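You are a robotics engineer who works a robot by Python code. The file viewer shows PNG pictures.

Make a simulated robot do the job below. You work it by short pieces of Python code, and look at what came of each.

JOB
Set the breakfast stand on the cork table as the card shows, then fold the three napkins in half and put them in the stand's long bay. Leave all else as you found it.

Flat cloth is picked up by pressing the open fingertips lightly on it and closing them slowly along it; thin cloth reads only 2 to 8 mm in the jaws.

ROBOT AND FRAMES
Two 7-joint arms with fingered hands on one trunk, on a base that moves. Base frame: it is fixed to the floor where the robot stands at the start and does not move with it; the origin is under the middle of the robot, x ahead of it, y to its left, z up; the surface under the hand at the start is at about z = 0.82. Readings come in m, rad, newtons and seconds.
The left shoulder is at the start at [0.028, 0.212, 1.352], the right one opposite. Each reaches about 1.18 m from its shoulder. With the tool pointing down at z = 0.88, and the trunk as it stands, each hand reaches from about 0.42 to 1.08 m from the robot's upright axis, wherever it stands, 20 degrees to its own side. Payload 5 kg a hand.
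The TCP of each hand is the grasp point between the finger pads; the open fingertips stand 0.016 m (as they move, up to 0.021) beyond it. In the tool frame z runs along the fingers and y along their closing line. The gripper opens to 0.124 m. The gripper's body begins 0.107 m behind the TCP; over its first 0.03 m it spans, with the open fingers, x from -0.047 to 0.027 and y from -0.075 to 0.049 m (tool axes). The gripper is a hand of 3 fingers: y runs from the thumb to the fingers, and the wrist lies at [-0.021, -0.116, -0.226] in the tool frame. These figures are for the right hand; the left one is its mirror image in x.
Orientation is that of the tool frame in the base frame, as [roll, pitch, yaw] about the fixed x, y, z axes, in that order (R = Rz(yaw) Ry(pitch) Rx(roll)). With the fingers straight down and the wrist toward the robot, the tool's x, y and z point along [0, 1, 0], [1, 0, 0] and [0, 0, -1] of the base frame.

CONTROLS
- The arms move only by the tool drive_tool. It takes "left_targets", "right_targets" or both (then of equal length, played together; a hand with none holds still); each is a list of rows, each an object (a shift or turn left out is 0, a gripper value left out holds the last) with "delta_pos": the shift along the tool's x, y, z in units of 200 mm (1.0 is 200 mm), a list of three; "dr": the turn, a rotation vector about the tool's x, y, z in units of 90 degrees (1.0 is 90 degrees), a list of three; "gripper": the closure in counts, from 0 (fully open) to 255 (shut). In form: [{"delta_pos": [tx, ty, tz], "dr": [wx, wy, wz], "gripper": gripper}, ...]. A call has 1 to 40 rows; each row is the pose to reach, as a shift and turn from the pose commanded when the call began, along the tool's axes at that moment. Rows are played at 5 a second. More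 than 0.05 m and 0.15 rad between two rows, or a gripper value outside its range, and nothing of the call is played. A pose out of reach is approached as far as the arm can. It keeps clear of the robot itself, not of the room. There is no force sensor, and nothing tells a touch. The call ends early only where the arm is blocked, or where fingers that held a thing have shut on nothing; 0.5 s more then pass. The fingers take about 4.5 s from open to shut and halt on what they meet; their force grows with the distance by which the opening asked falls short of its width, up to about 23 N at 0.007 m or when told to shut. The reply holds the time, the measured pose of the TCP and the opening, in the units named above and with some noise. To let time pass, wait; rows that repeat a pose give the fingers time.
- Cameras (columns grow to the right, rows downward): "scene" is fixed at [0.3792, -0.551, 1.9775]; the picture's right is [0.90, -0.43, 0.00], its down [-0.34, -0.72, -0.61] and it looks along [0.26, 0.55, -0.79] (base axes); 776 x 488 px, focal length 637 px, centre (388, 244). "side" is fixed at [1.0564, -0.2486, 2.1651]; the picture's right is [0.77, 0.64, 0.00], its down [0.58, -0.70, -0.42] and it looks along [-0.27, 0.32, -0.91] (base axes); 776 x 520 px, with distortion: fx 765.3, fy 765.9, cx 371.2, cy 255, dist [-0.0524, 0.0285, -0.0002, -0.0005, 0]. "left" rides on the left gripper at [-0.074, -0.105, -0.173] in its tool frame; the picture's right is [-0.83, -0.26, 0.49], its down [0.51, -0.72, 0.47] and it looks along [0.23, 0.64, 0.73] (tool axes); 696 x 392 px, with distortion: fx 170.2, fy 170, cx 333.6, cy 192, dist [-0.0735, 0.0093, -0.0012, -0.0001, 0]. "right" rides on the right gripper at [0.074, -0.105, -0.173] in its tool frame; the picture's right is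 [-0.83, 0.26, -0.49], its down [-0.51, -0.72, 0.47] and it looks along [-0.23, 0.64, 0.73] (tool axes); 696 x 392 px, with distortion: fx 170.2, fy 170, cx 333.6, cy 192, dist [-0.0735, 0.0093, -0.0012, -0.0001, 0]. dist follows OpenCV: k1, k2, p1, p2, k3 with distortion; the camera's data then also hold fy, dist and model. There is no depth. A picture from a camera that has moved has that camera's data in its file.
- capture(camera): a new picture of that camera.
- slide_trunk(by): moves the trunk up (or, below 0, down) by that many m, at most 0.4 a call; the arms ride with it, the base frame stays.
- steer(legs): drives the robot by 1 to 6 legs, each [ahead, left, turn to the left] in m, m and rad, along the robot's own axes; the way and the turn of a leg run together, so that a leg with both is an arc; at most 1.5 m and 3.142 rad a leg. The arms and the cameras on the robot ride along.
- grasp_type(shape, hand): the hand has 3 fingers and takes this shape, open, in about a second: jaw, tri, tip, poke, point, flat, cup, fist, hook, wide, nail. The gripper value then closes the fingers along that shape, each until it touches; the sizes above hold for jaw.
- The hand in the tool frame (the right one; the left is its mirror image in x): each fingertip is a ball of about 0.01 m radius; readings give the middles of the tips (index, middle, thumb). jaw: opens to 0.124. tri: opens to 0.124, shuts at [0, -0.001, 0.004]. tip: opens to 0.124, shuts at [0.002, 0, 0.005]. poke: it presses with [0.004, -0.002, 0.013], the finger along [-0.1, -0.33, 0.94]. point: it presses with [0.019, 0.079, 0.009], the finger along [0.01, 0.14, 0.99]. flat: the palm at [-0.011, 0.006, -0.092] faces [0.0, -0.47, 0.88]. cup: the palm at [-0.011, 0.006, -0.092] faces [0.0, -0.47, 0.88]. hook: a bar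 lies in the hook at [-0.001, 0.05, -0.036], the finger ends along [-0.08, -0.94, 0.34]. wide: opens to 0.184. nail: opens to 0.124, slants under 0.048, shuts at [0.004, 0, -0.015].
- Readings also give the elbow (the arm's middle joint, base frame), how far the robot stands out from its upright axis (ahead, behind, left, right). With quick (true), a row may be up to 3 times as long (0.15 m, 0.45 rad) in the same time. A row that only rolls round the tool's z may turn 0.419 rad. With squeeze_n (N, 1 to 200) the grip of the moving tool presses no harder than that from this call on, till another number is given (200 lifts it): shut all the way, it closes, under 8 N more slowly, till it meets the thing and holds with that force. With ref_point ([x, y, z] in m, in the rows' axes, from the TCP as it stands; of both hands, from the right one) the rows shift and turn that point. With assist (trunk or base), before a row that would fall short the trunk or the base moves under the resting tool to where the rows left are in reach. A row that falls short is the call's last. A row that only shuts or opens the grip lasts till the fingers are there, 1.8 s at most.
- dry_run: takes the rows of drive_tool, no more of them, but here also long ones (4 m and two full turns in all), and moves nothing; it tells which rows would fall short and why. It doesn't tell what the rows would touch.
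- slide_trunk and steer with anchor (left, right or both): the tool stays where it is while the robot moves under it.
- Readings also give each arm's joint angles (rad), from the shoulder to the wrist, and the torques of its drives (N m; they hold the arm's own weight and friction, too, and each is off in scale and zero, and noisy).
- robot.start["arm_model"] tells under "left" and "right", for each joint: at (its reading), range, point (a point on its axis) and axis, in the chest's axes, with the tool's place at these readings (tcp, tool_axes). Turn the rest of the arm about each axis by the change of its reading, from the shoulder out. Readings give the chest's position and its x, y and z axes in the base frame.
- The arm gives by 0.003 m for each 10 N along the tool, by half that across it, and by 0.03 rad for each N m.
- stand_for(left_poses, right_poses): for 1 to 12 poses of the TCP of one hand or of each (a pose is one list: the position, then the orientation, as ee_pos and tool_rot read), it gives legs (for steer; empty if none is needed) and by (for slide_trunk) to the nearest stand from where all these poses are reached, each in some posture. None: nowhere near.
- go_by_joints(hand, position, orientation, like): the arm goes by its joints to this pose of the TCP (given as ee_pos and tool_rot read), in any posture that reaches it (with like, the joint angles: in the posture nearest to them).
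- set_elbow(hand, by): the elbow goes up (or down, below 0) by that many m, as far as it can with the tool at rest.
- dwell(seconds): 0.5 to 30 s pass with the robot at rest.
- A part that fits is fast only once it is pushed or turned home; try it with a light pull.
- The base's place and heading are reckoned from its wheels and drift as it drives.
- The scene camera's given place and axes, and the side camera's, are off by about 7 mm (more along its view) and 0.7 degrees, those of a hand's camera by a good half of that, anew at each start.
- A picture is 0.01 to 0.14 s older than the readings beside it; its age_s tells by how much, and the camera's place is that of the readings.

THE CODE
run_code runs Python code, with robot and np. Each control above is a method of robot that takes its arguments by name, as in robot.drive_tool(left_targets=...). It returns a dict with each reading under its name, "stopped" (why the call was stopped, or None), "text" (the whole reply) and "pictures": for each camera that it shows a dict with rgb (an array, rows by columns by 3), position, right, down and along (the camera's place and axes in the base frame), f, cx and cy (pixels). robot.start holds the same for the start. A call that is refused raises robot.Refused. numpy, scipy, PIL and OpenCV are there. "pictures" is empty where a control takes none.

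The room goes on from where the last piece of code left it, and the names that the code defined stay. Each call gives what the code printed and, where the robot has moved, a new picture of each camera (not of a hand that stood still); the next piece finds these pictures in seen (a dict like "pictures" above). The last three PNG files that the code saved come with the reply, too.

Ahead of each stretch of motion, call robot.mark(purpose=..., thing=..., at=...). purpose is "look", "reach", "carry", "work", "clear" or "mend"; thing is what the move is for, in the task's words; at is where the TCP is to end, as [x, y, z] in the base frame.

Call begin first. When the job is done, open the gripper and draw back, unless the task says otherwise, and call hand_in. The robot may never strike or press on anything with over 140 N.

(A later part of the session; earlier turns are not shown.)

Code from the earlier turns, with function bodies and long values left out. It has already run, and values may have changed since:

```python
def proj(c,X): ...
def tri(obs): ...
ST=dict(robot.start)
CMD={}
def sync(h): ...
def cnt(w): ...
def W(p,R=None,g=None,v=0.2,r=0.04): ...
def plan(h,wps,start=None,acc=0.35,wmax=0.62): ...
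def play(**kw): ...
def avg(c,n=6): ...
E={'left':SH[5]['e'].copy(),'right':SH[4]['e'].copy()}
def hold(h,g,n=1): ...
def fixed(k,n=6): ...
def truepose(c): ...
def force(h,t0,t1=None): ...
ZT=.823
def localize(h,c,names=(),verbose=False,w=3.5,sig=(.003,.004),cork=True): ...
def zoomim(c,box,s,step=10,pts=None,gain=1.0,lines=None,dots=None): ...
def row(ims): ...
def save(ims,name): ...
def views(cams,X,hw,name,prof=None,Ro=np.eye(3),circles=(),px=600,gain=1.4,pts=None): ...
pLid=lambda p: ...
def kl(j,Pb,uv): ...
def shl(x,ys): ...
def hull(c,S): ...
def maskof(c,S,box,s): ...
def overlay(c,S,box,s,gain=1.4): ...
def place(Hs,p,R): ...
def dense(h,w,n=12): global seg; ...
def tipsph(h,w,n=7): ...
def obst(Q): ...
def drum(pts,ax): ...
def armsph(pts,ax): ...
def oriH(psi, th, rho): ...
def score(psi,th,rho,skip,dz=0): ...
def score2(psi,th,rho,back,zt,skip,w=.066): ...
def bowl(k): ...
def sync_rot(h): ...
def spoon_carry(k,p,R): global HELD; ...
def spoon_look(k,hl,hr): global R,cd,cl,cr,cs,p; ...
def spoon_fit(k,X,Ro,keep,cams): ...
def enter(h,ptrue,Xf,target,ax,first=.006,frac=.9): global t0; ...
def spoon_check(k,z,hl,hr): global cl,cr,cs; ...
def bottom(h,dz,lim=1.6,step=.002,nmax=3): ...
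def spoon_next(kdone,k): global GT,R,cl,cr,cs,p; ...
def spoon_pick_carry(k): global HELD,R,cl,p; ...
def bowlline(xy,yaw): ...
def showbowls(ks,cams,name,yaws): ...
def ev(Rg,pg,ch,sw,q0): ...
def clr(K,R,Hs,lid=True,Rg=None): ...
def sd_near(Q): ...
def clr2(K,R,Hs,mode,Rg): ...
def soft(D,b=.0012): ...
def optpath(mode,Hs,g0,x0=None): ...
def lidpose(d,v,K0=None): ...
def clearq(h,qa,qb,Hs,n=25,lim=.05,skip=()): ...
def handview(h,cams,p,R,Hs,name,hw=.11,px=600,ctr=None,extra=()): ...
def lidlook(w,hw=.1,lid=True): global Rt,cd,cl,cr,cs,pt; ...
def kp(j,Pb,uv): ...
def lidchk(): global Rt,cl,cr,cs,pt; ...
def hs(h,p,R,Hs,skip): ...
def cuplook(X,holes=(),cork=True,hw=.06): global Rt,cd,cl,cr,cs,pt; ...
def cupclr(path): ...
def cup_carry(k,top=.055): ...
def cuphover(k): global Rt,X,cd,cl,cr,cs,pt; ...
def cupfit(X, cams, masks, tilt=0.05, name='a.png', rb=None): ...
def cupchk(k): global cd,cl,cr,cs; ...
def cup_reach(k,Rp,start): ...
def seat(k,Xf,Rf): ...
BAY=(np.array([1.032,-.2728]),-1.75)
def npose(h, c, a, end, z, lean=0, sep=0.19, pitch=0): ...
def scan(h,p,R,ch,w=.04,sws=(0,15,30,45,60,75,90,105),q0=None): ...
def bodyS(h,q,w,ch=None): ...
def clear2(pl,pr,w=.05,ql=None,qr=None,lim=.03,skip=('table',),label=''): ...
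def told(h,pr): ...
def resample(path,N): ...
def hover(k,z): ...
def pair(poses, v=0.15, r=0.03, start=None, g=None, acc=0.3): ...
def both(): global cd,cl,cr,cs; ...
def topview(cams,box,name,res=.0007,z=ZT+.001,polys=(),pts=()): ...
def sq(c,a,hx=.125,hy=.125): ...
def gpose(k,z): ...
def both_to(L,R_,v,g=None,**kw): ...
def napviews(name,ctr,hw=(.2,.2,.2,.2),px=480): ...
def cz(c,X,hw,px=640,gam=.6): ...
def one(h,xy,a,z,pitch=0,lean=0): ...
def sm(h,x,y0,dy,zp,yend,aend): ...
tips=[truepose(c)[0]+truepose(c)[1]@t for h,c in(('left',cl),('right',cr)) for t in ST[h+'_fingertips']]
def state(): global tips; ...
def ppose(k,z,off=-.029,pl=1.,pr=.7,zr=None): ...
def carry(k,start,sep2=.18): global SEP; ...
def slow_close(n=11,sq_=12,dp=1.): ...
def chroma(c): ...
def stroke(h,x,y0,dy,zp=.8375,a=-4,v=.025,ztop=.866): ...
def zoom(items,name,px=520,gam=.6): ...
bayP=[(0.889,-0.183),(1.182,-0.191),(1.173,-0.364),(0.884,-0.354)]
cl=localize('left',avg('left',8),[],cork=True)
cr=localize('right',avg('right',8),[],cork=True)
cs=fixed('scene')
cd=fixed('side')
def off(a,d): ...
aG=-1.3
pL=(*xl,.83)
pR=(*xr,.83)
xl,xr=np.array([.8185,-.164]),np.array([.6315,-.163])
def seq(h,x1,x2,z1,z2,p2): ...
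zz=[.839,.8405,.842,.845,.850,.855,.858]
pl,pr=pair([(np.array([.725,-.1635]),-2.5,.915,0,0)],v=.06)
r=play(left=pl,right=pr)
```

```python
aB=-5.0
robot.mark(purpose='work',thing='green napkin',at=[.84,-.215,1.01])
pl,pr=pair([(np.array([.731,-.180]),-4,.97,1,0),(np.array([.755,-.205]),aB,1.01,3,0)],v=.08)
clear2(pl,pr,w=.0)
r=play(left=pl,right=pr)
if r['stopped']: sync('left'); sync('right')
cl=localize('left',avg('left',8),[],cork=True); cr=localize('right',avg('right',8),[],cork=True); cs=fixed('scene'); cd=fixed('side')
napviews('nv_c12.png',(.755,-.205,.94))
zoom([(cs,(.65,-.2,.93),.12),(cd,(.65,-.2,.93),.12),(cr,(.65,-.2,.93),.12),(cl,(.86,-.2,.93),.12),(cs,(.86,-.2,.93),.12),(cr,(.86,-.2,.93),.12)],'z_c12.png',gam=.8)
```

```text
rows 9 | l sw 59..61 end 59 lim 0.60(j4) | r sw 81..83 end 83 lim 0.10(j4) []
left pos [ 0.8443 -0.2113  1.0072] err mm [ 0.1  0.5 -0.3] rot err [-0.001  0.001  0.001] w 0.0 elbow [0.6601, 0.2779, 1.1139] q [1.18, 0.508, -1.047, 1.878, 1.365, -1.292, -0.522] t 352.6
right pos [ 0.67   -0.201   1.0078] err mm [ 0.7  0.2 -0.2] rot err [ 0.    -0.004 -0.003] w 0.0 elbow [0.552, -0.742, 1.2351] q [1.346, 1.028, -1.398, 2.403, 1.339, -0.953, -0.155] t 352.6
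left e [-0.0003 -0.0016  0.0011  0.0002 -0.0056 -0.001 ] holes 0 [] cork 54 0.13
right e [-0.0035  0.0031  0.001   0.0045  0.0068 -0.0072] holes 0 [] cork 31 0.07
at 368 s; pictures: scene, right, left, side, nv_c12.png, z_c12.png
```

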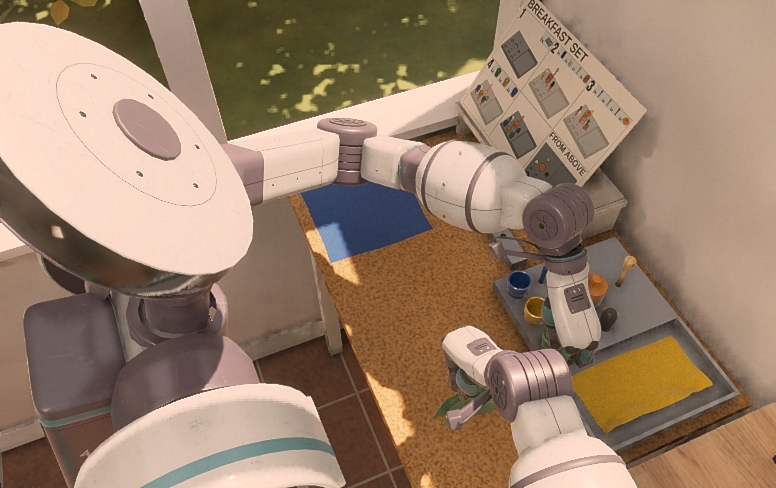

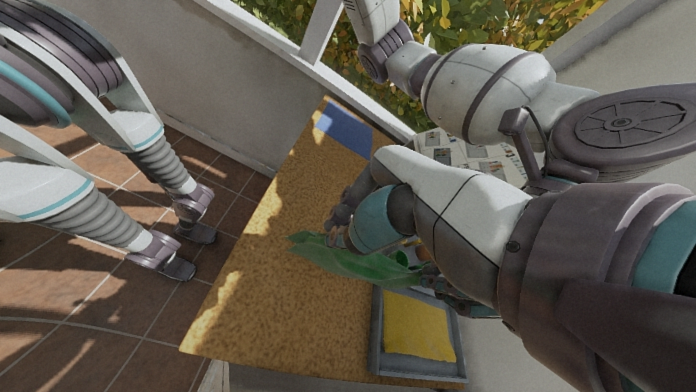

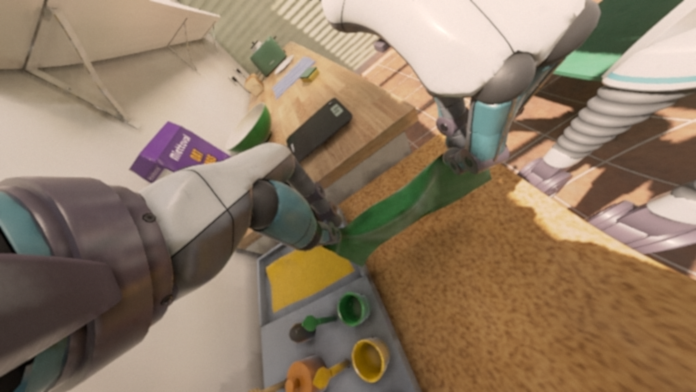

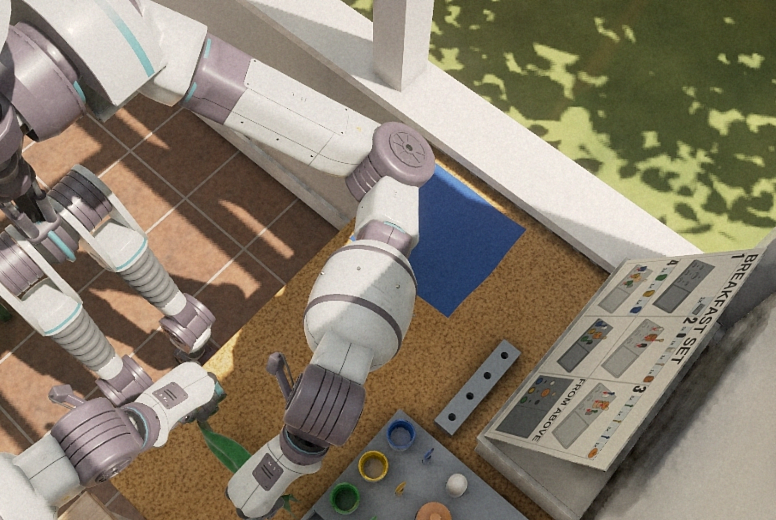

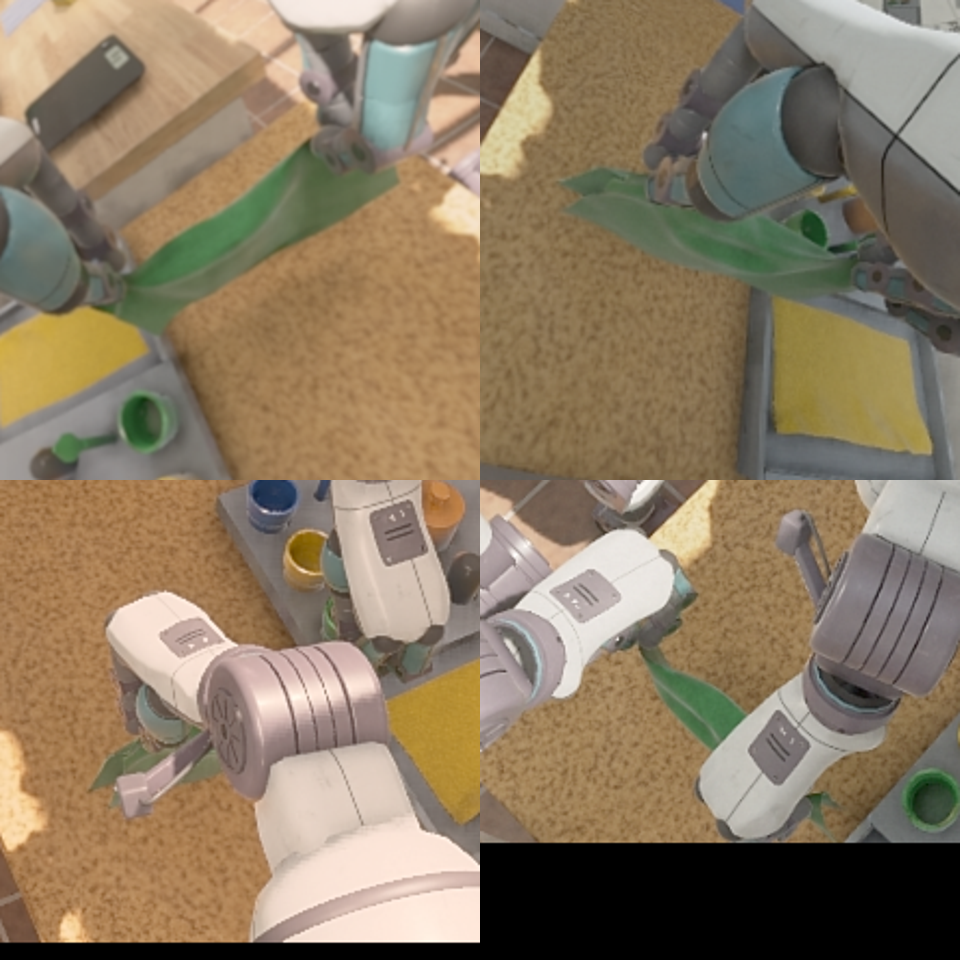

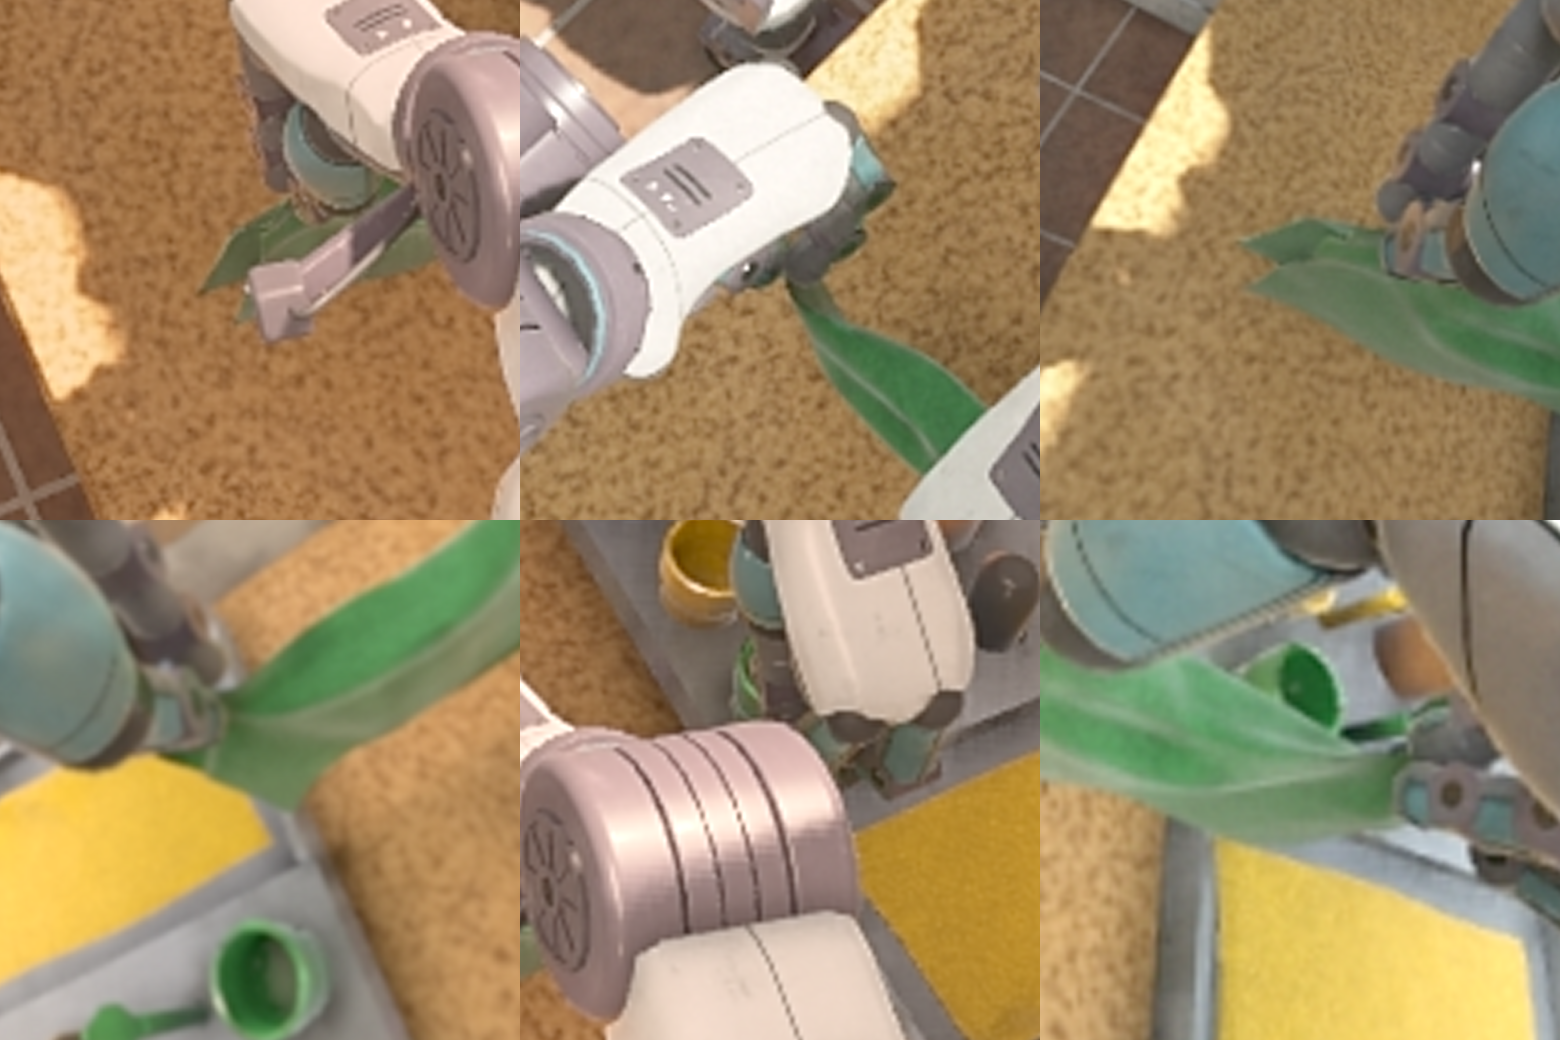

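```python
def unz(c,ctr,w,xy,px=520):
    uv=proj(c,np.array(ctr))[0]; k=w*c['f']/np.linalg.norm(np.array(ctr)-c['position'])
    return (uv[0]-k+2*k/px*(xy[0]%px),uv[1]-k+2*k/px*(xy[1]%px))
C=(.65,-.2,.93)
print(tri([(cr,unz(cr,C,.12,(1240,242))),(cs,unz(cs,C,.12,(199,294)))]))
print(tri([(cr,unz(cr,C,.12,(1247,290))),(cs,unz(cs,C,.12,(235,323)))]))
print(tri([(cr,unz(cr,C,.12,(1240,242))),(cl,(492,179))]))
print(tri([(cl,(363,265)),(cd,(295,513))]))
for h,c in(('left',cl),('right',cr)):
    T=np.array([truepose(c)[0]+truepose(c)[1]@t for t in ST[h+'_fingertips']]); print(h,T.round(4),ST[h+'_gripper_width'])
zoom([(cd,(.86,-.2,.9),.06),(cl,(.86,-.2,.9),.08),(cl,(.65,-.2,.9),.1),(cr,(.76,-.2,.93),.14)],'z_c13.png',gam=.8)
```

```text
(array([ 0.6302, -0.185 ,  0.8801]), array([-0.4174,  0.5032, -0.0579, -0.654 ]))
(array([ 0.6548, -0.1847,  0.8129]), array([-0.065 , -0.4833,  0.3378,  0.2626]))
(array([ 0.6271, -0.1887,  0.8959]), array([-0.3115, -0.6599, -0.5009,  0.0197]))
(array([ 0.8711, -0.2026,  0.8545]), array([ 0.658 , -3.5375,  3.1161, -0.5448]))
left [[ 0.8342 -0.218   1.0013]
 [ 0.8588 -0.2159  1.0051]
 [ 0.8451 -0.2012  1.0036]] 0.0
right [[ 0.6604 -0.1931  1.0041]
 [ 0.6832 -0.1969  1.0038]
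 [ 0.6675 -0.21    1.0037]] 0.0
at 368 s; pictures: z_c13.png
```

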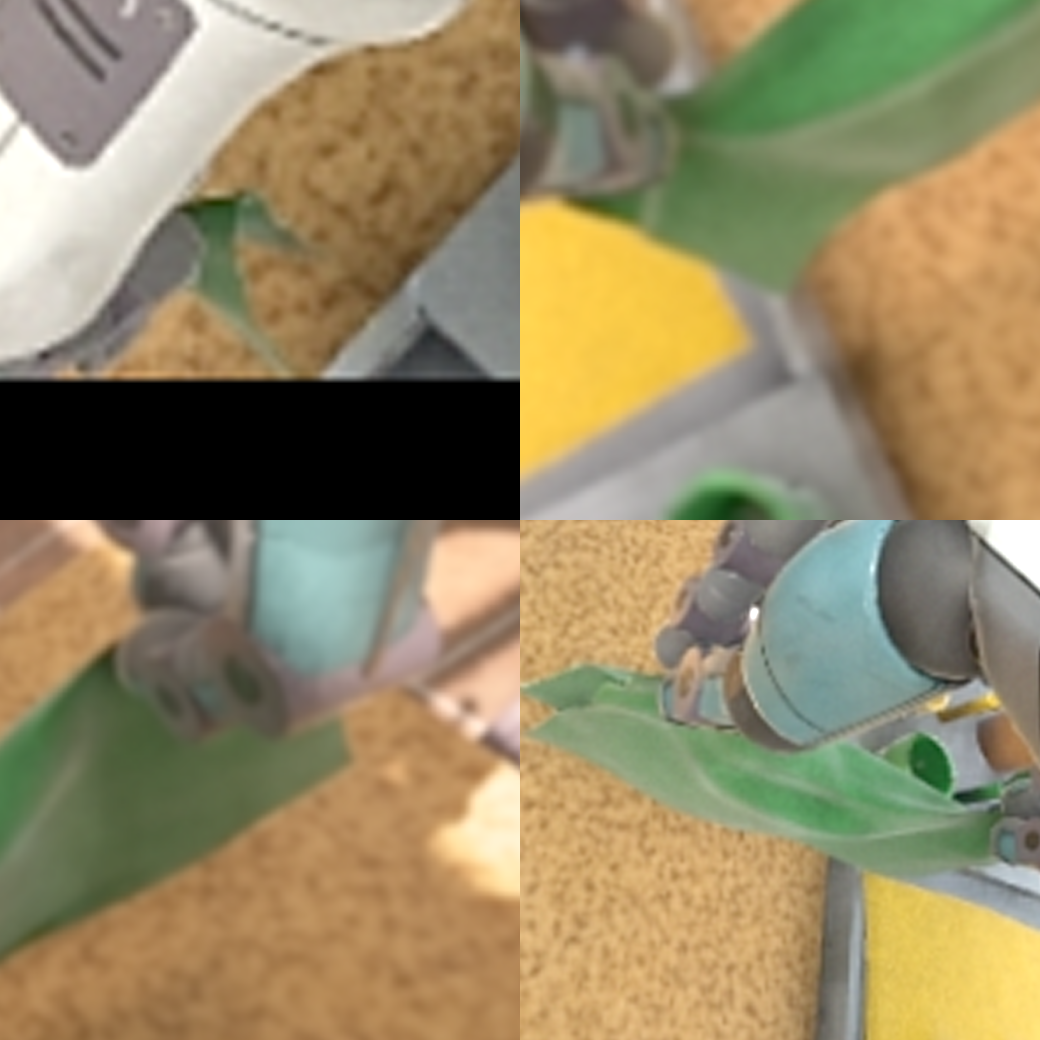

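```python
aB=-4.6; B0=BAY[0]+[-.002,0]
robot.mark(purpose='carry',thing='green napkin',at=[1.12,-.327,.863])
P1=[(np.array([.82,-.235]),aB,1.02,5,0),(B0+[-.02,.045],aB,1.012,10,0),(B0+[0,.070],aB,.992,10,0)]
pl,pr=pair(P1,v=[.15,.15,.06],r=[.05,.02,0])
ql,qr=clear2(pl,pr,w=.0,lim=.05)
P2=[(B0+[0,.066],aB,.970,10,0),(B0+[0,.040],aB,.952,10,1),(B0+[0,-.005],aB,.912,10,5),(B0+[0,-.048],aB,.863,10,10)]
pl2,pr2=pair(P2,v=.055,r=.012,start=(pl[-1][:2],pr[-1][:2]))
ql2,qr2=clear2(pl2,pr2,w=.0,ql=ql,qr=qr,lim=.05)
r=play(left=pl,right=pr)
if r['stopped']: sync('left'); sync('right')
cl=localize('left',avg('left',8),[],cork=True); cr=localize('right',avg('right',8),[],cork=True); cs=fixed('scene'); cd=fixed('side')
napviews('nv_d1.png',(1.03,-.23,.89))
topview([cl,cr,cs],(.86,1.21,-.40,-.13),'tv_d1.png',res=.0006,z=.865,polys=[bayP])
```

```text
rows 14 | l sw 55..59 end 55 lim 0.61(j2) | r sw 79..84 end 79 lim 0.12(j4) []
 rows 17 | l sw 46..55 end 46 lim 0.36(j2) | r sw 79..85 end 85 lim 0.85(j4) [('lhand:counter', 0.018, 16), ('rhand:spG', 0.042, 2)]
left pos [ 1.1193 -0.2094  0.9901] err mm [ 0.1 -0.4  0.6] rot err [0.002 0.    0.006] w 0.0 elbow [0.738, 0.1438, 1.173] q [1.375, 0.213, -0.998, 1.018, 1.442, -1.246, -1.115] t 372.6
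right pos [ 0.9448 -0.2001  0.99  ] err mm [ 0.5 -0.5  0. ] rot err [-0.001 -0.003 -0.001] w 0.0 elbow [0.6568, -0.6452, 1.2251] q [1.442, 0.733, -1.349, 1.67, 1.691, -1.042, -0.686] t 372.6
left e [ 0.0004 -0.0019  0.0037  0.0001 -0.0033 -0.0026] holes 0 [] cork 8 0.44
right e [-0.0052  0.0036  0.0009  0.0019  0.0028 -0.0074] holes 0 [] cork 81 0.12
at 374 s; pictures: scene, right, left, side, nv_d1.png, tv_d1.png
```

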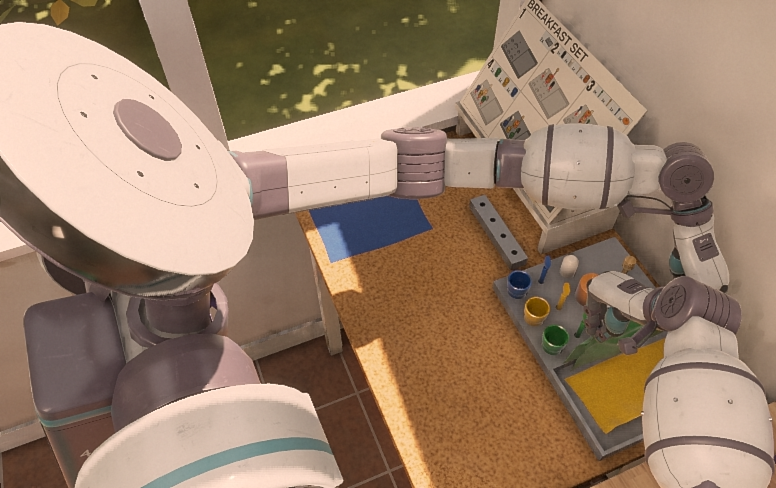

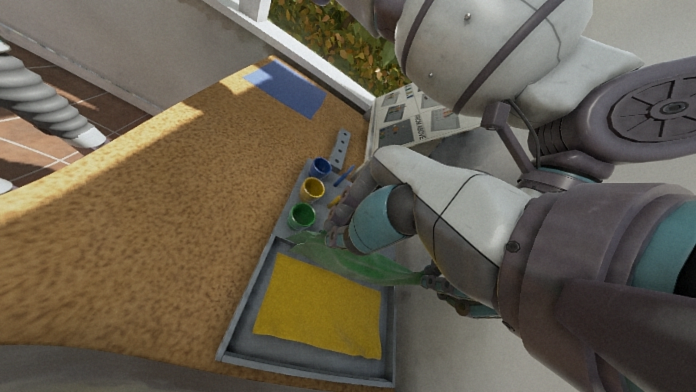

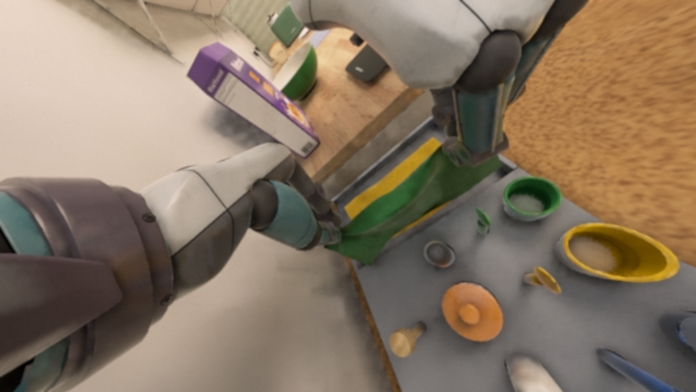

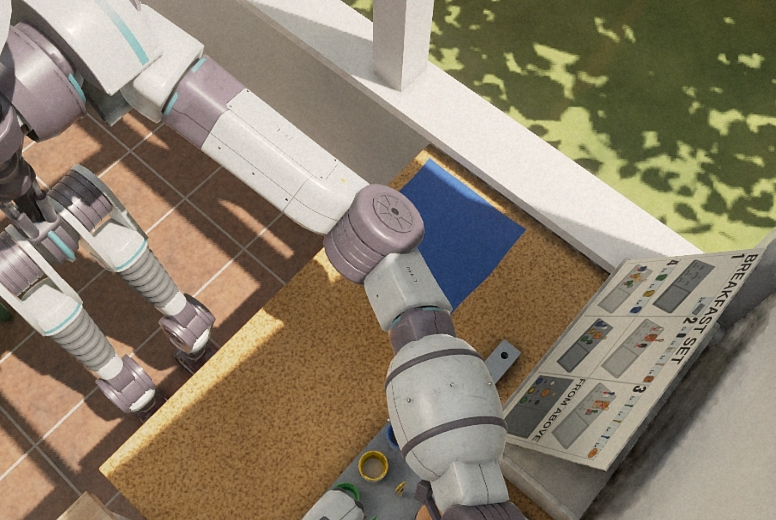

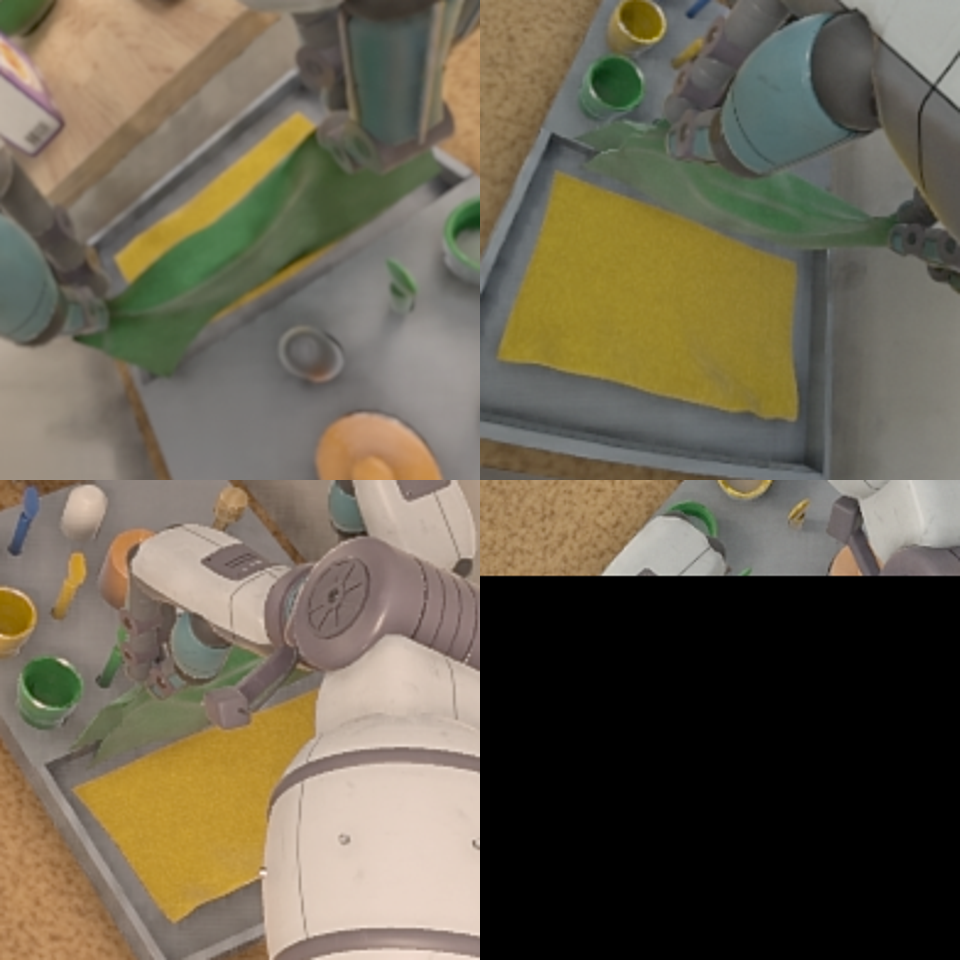

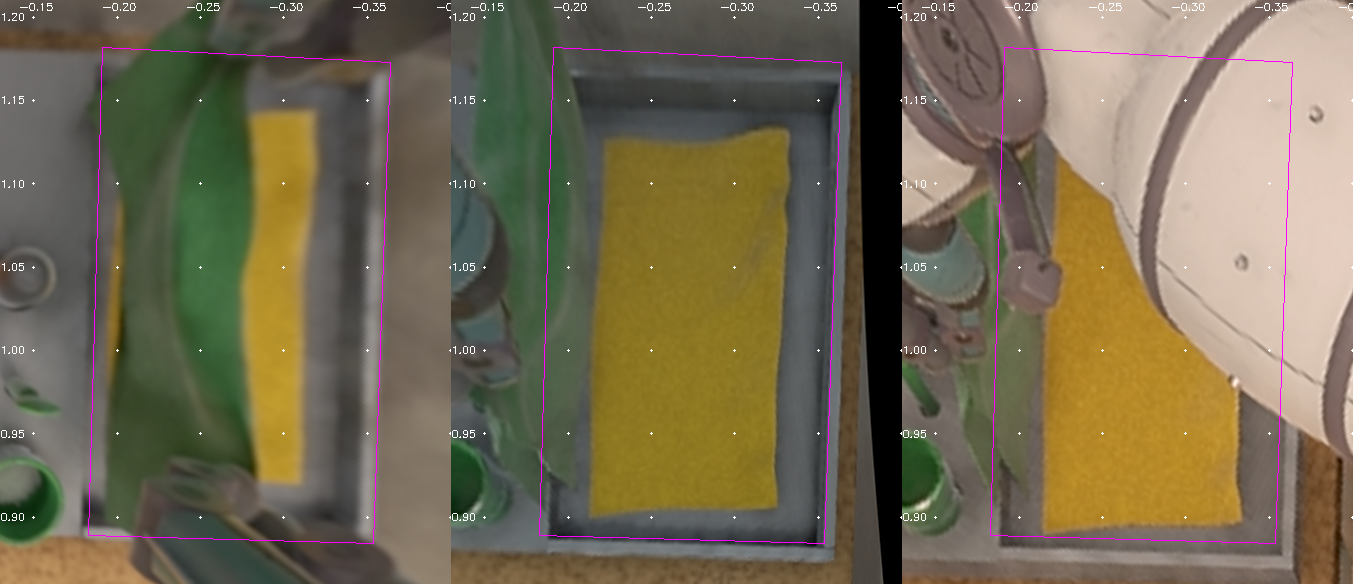

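```python
P2=[(B0+[0,.059],aB,.970,10,0),(B0+[0,.038],aB,.950,10,1),(B0+[0,-.005],aB,.910,10,5),(B0+[0,-.050],aB,.863,10,10)]
pl2,pr2=pair(P2,v=.055,r=.012)
clear2(pl2,pr2,w=.0,lim=.04)
r=play(left=pl2,right=pr2)
if r['stopped']: sync('left'); sync('right')
cl=localize('left',avg('left',8),[],cork=True); cr=localize('right',avg('right',8),[],cork=True); cs=fixed('scene'); cd=fixed('side')
napviews('nv_d2.png',(1.03,-.27,.85))
topview([cl,cr,cs],(.86,1.21,-.40,-.13),'tv_d2.png',res=.0006,z=.84,polys=[bayP])
```

```text
rows 17 | l sw 46..55 end 46 lim 0.36(j2) | r sw 80..85 end 85 lim 0.85(j4) [('lhand:counter', 0.016, 16)]
left pos [ 1.1193 -0.3294  0.8602] err mm [ 0.1 -0.4 -0.3] rot err [-0.001 -0.002  0.002] w 0.0 elbow [0.726, 0.026, 1.139] q [1.3, -0.033, -1.009, 0.611, 1.599, -1.016, -1.426] t 377.6
right pos [ 0.9444 -0.32    0.8615] err mm [ 0.1 -0.4  0.5] rot err [ 0.002  0.002 -0.001] w 0.0 elbow [0.6229, -0.67, 1.1969] q [1.339, 0.801, -1.417, 1.553, 1.611, -1.049, -0.855] t 377.6
right e [-0.0057  0.0044  0.0014  0.003   0.0036 -0.0072] holes 0 [] cork 81 0.13
at 389 s; pictures: scene, right, left, side, nv_d2.png, tv_d2.png
```

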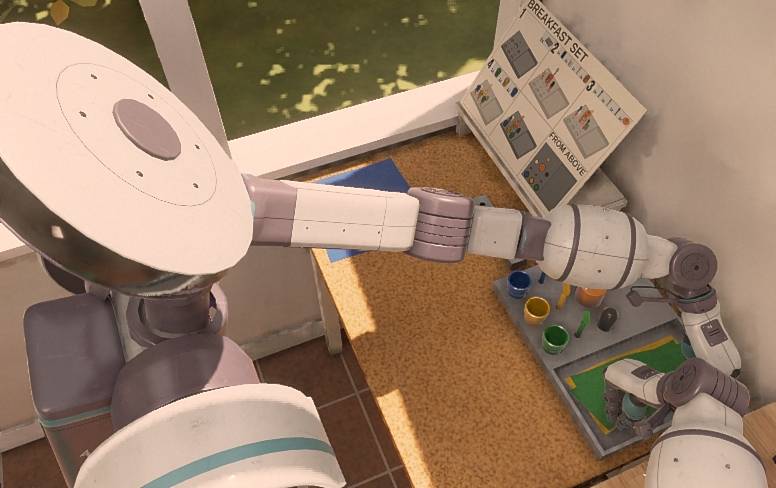

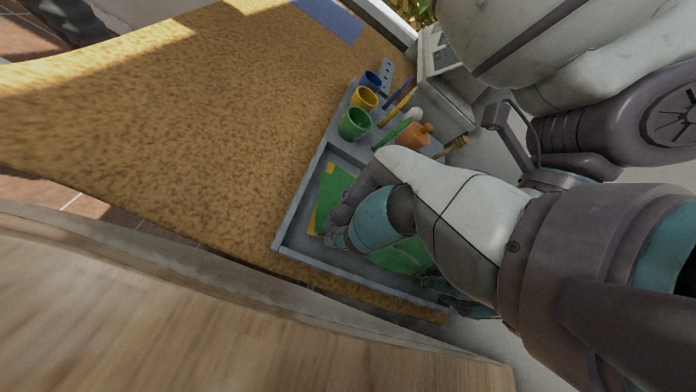

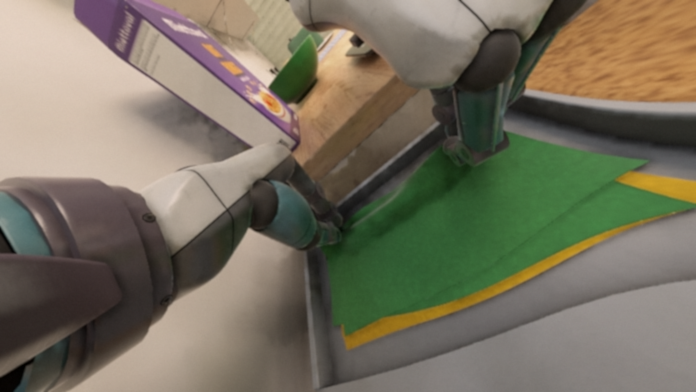

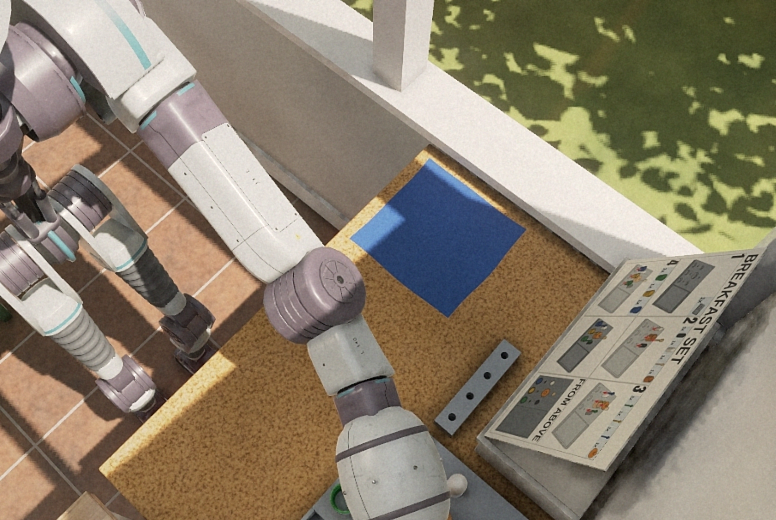

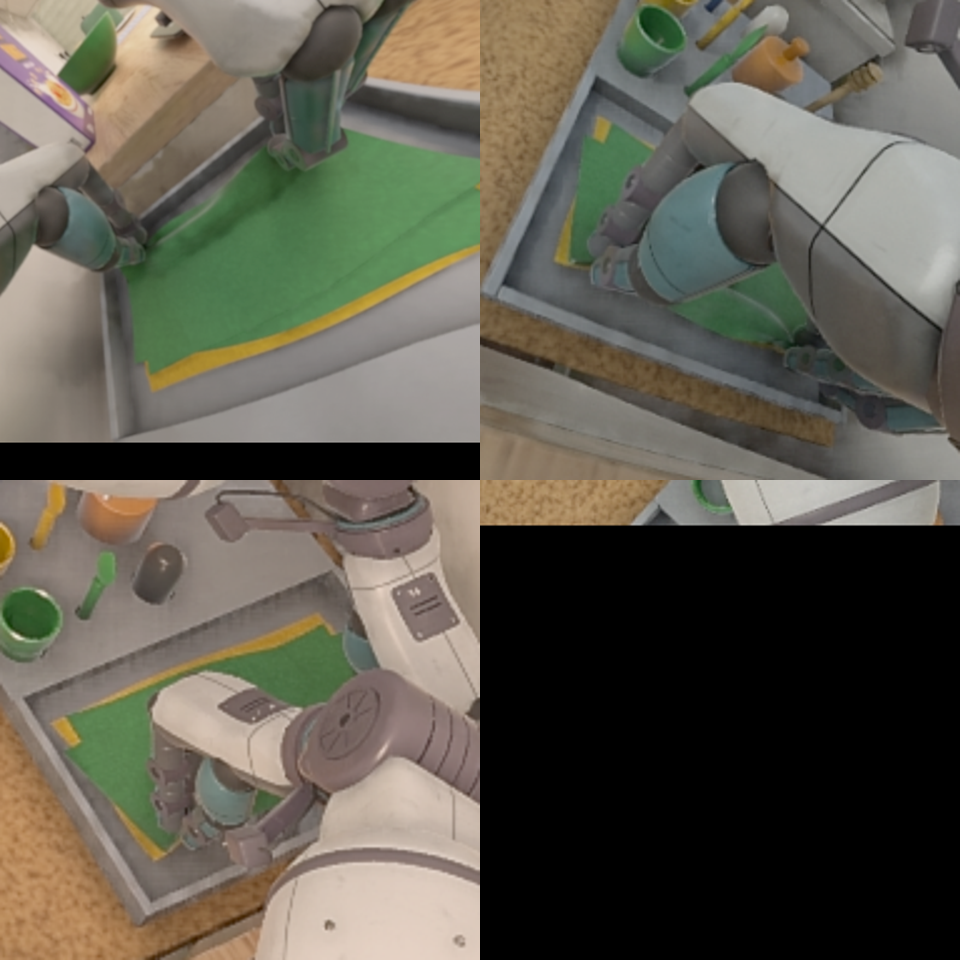

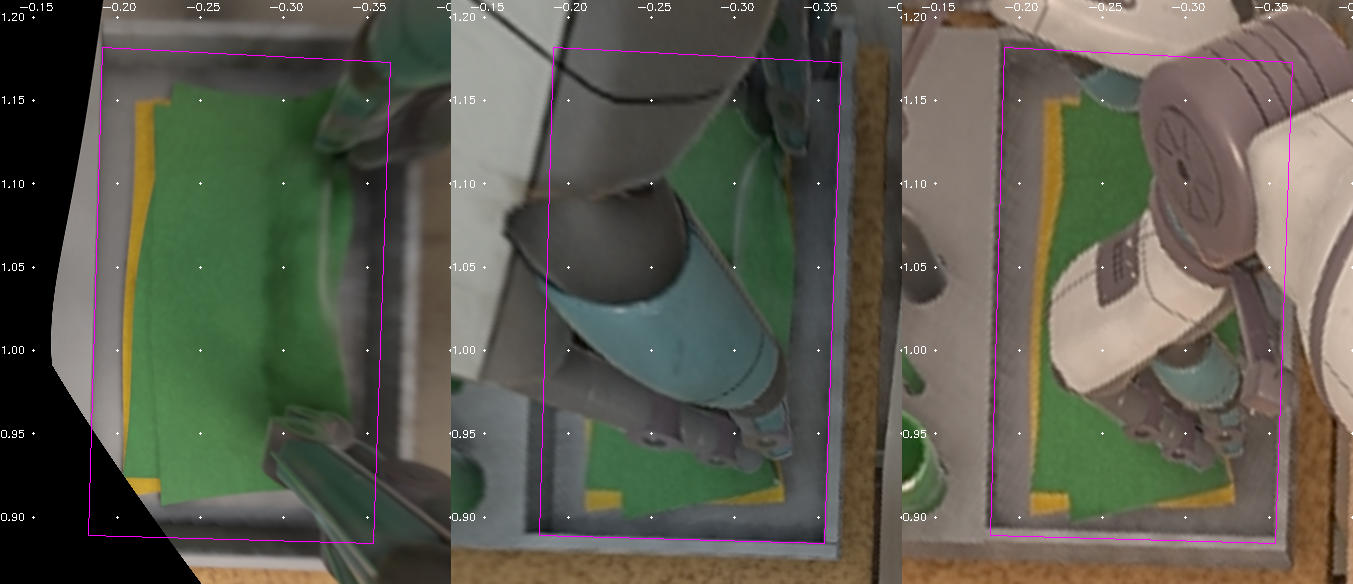

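```python
robot.mark(purpose='clear',thing='green napkin',at=[1.115,-.315,.92])
g=cnt(.016)
pl3,pr3=pair([(B0+[0,-.050],aB,.888,10,10),(B0+[-.003,-.040],aB,.925,10,6)],v=[.06,.10],r=.01,g=g)
pl3=hold('left',g,4)+pl3; pr3=hold('right',g,4)+pr3
clear2(pl3,pr3,w=.016,lim=.04)
r=play(left=pl3,right=pr3)
if r['stopped']: sync('left'); sync('right')
cl=localize('left',avg('left',16),[],cork=True); cr=localize('right',avg('right',16),[],cork=True); cs=fixed('scene'); cd=fixed('side')
napviews('nv_d3.png',(1.03,-.27,.85),hw=(.2,.17,.17,.2),px=600)
topview([cl,cr,cs],(.86,1.21,-.40,-.13),'tv_d3.png',res=.0006,z=.84,polys=[bayP])
```

```text
rows 10 | l sw 50..55 end 55 lim 0.37(j2) | r sw 83..85 end 83 lim 0.89(j4) [('lhand:counter', 0.012, 0)]
left pos [ 1.1161 -0.3197  0.9224] err mm [-0.1 -0.7 -0.1] rot err [ 0.001 -0.006  0.004] w 0.0153 elbow [0.7399, 0.066, 1.1647] q [1.372, 0.054, -1.127, 0.806, 1.585, -1.037, -1.216] t 392.5
right pos [ 0.9408 -0.3102  0.9227] err mm [-0.5 -0.6 -0.3] rot err [-0.002 -0.002 -0.001] w 0.016 elbow [0.617, -0.685, 1.218] q [1.382, 0.843, -1.379, 1.628, 1.677, -1.07, -0.836] t 392.5
right e [-0.0055  0.0041  0.0013  0.0024  0.003  -0.0079] holes 0 [] cork 75 0.12
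at 392 s; pictures: scene, right, left, side, nv_d3.png, tv_d3.png
```

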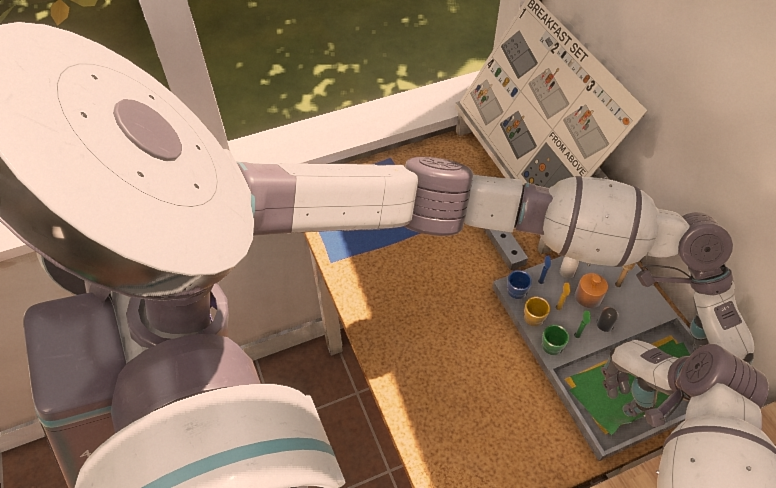

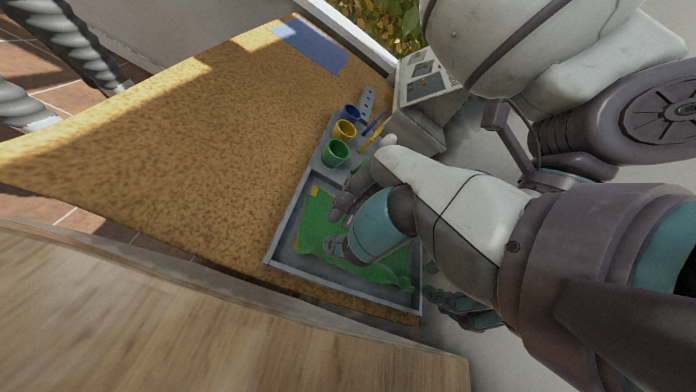

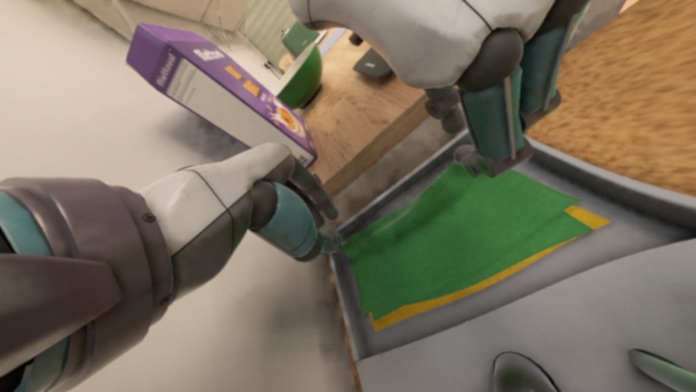

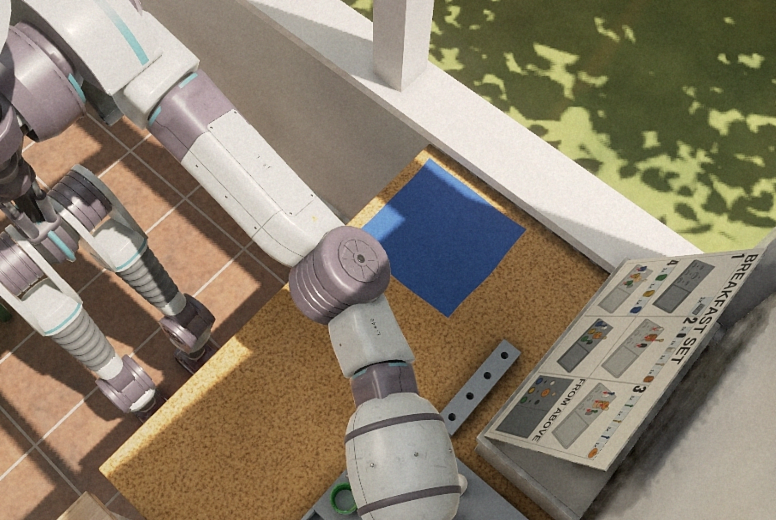

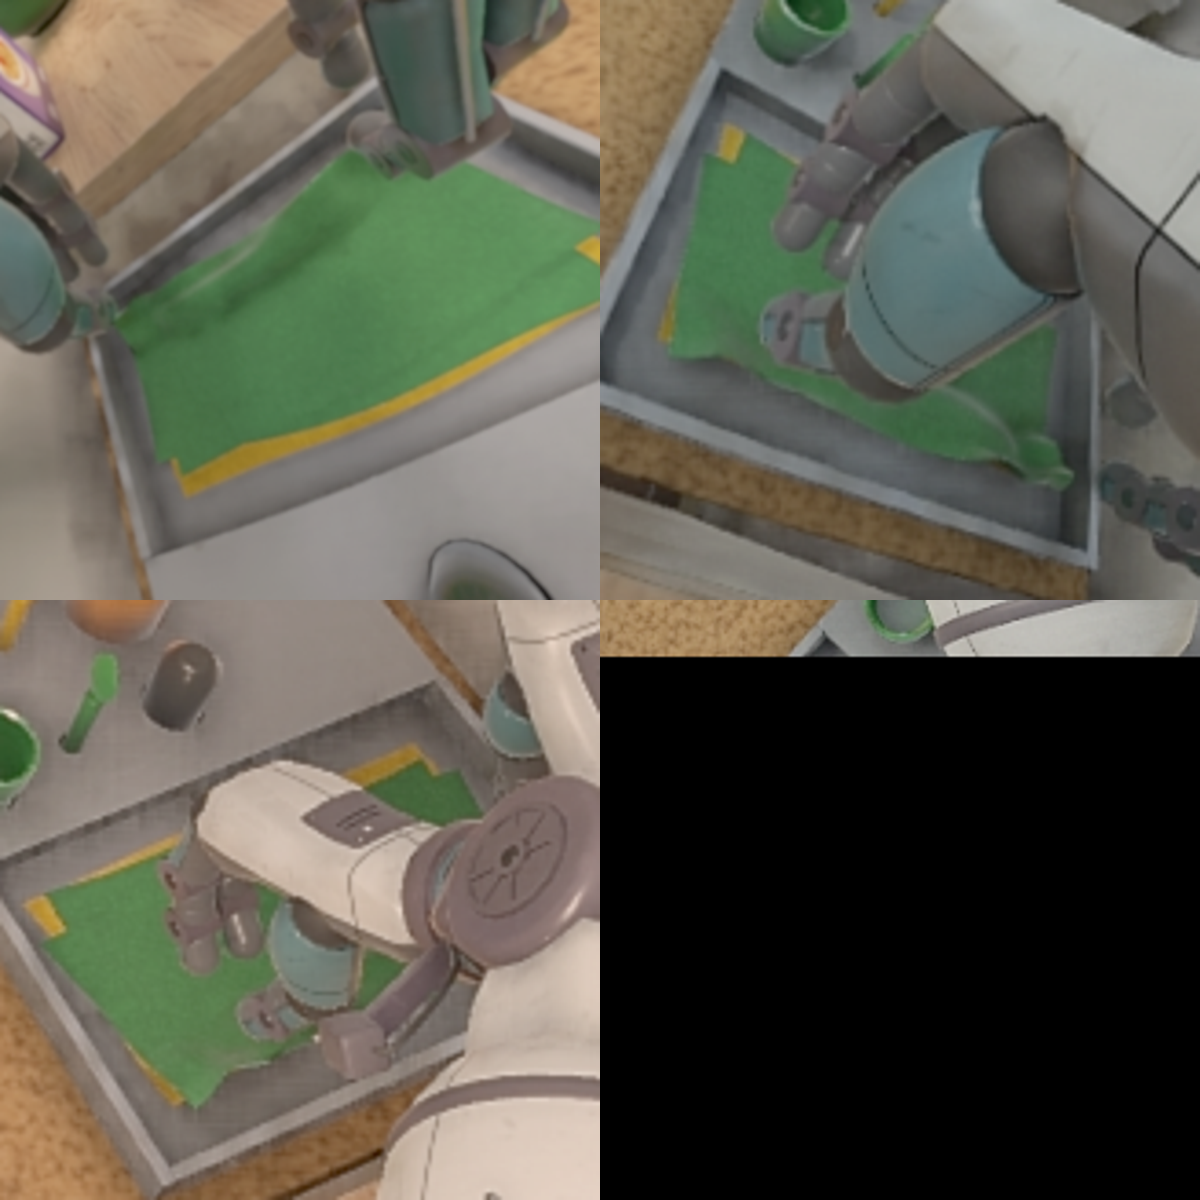

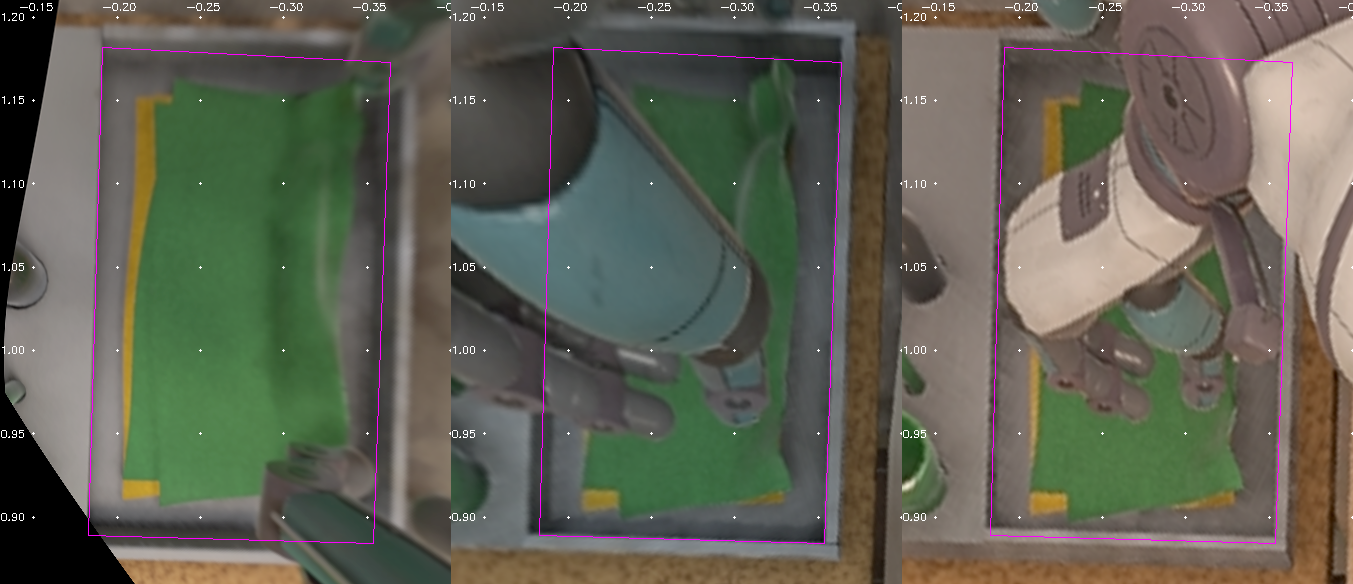

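```python
E['right'][:3]=[-.0047,.0043,.0014]
S0,S1=np.array([.934,-.247]),np.array([.946,-.226])
for pi in(-8,-14,-20):
    pr=plan('right',[W(*one('right',S0,aB,.875,pi),v=.12,r=.01,g=cnt(.0)),W(*one('right',S0,aB,.856,pi),v=.04,r=0),W(*one('right',S1,aB,.856,pi),v=.03)])
    clear2(hold('left',None,1),pr,w=.0,lim=.05,label=str(pi))
print(ST['right_fingertips'])
```

```text
-8 rows 12 | l sw 58..58 end 58 lim 0.45(j2) | r sw 79..83 end 79 lim 0.89(j4) [('rhand:stand', 0.021, 11), ('rhand:spG', 0.022, 11), ('rhand:cupG', 0.026, 11)]
-14 rows 13 | l sw 58..58 end 58 lim 0.45(j2) | r sw 78..83 end 78 lim 0.89(j4) [('rhand:stand', 0.023, 12), ('rhand:spG', 0.027, 12), ('rhand:cupG', 0.031, 12)]
-20 rows 15 | l sw 58..58 end 58 lim 0.45(j2) | r sw 76..83 end 76 lim 0.79(j5) [('rhand:stand', 0.024, 14), ('rhand:spG', 0.032, 14), ('rhand:cupG', 0.035, 14), ('rhand:counter', 0.046, 10)]
[[0.0085, 0.0174, 0.0053], [-0.0164, 0.017, 0.0054], [0.0003, -0.0187, 0.0038]]
at 392 s; pictures: none, as the robot has not moved
```

```python
S0,S1=np.array([.930,-.258]),np.array([.942,-.237])
robot.mark(purpose='mend',thing='green napkin',at=[.942,-.237,.855])
pr=plan('right',[W(*one('right',S0,aB,.872,0),v=.12,r=.01),W(*one('right',S0,aB,.8555,0),v=.03)])
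pr2=plan('right',[W(*one('right',S1,aB,.855,0),v=.03)],start=pr[-1][:2])
clear2(hold('left',None,1),pr+pr2,w=.016,lim=.05)
T0={h:ST[h+'_joint torques'] for h in('left','right')}
r=play(right=pr)
cl=localize('left',avg('left',16),[],cork=True); cr=localize('right',avg('right',16),[],cork=True); cs=fixed('scene')
tips=[truepose(cr)[0]+truepose(cr)[1]@t for t in ST['right_fingertips']]; print(np.round(tips,4),force('right',T0['right']))
topview([cl,cr,cs],(.86,1.21,-.40,-.13),'tv_d4.png',res=.0006,z=.84,polys=[bayP],pts=tips)
C=(.935,-.25,.845); zoom([(cl,C,.07),(cr,C,.07),(cs,C,.07),(cr,C,.035)],'z_d4.png',gam=.8)
```

```text
rows 13 | l sw 58..58 end 58 lim 0.45(j2) | r sw 82..83 end 82 lim 0.89(j4) [('rhand:stand', 0.022, 12), ('rhand:spG', 0.024, 12), ('rhand:cupG', 0.026, 12), ('lhand:counter', 0.049, 0)]
right pos [ 0.935  -0.2625  0.8545] err mm [ 0.3 -0.2  0.4] rot err [-0.006 -0.002  0.001] w 0.016 elbow [0.6191, -0.6621, 1.1737] q [1.272, 0.778, -1.375, 1.567, 1.695, -0.932, -0.909] t 394.4
right e [-0.0057  0.0042  0.0014  0.0036  0.0051 -0.0079] holes 0 [] cork 81 0.14
[[ 0.9233 -0.2405  0.8505]
 [ 0.9481 -0.2431  0.8503]
 [ 0.9283 -0.2772  0.8521]] [ 0.1 -0.6  2. ]
at 394 s; pictures: scene, right, side, tv_d4.png, z_d4.png
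```

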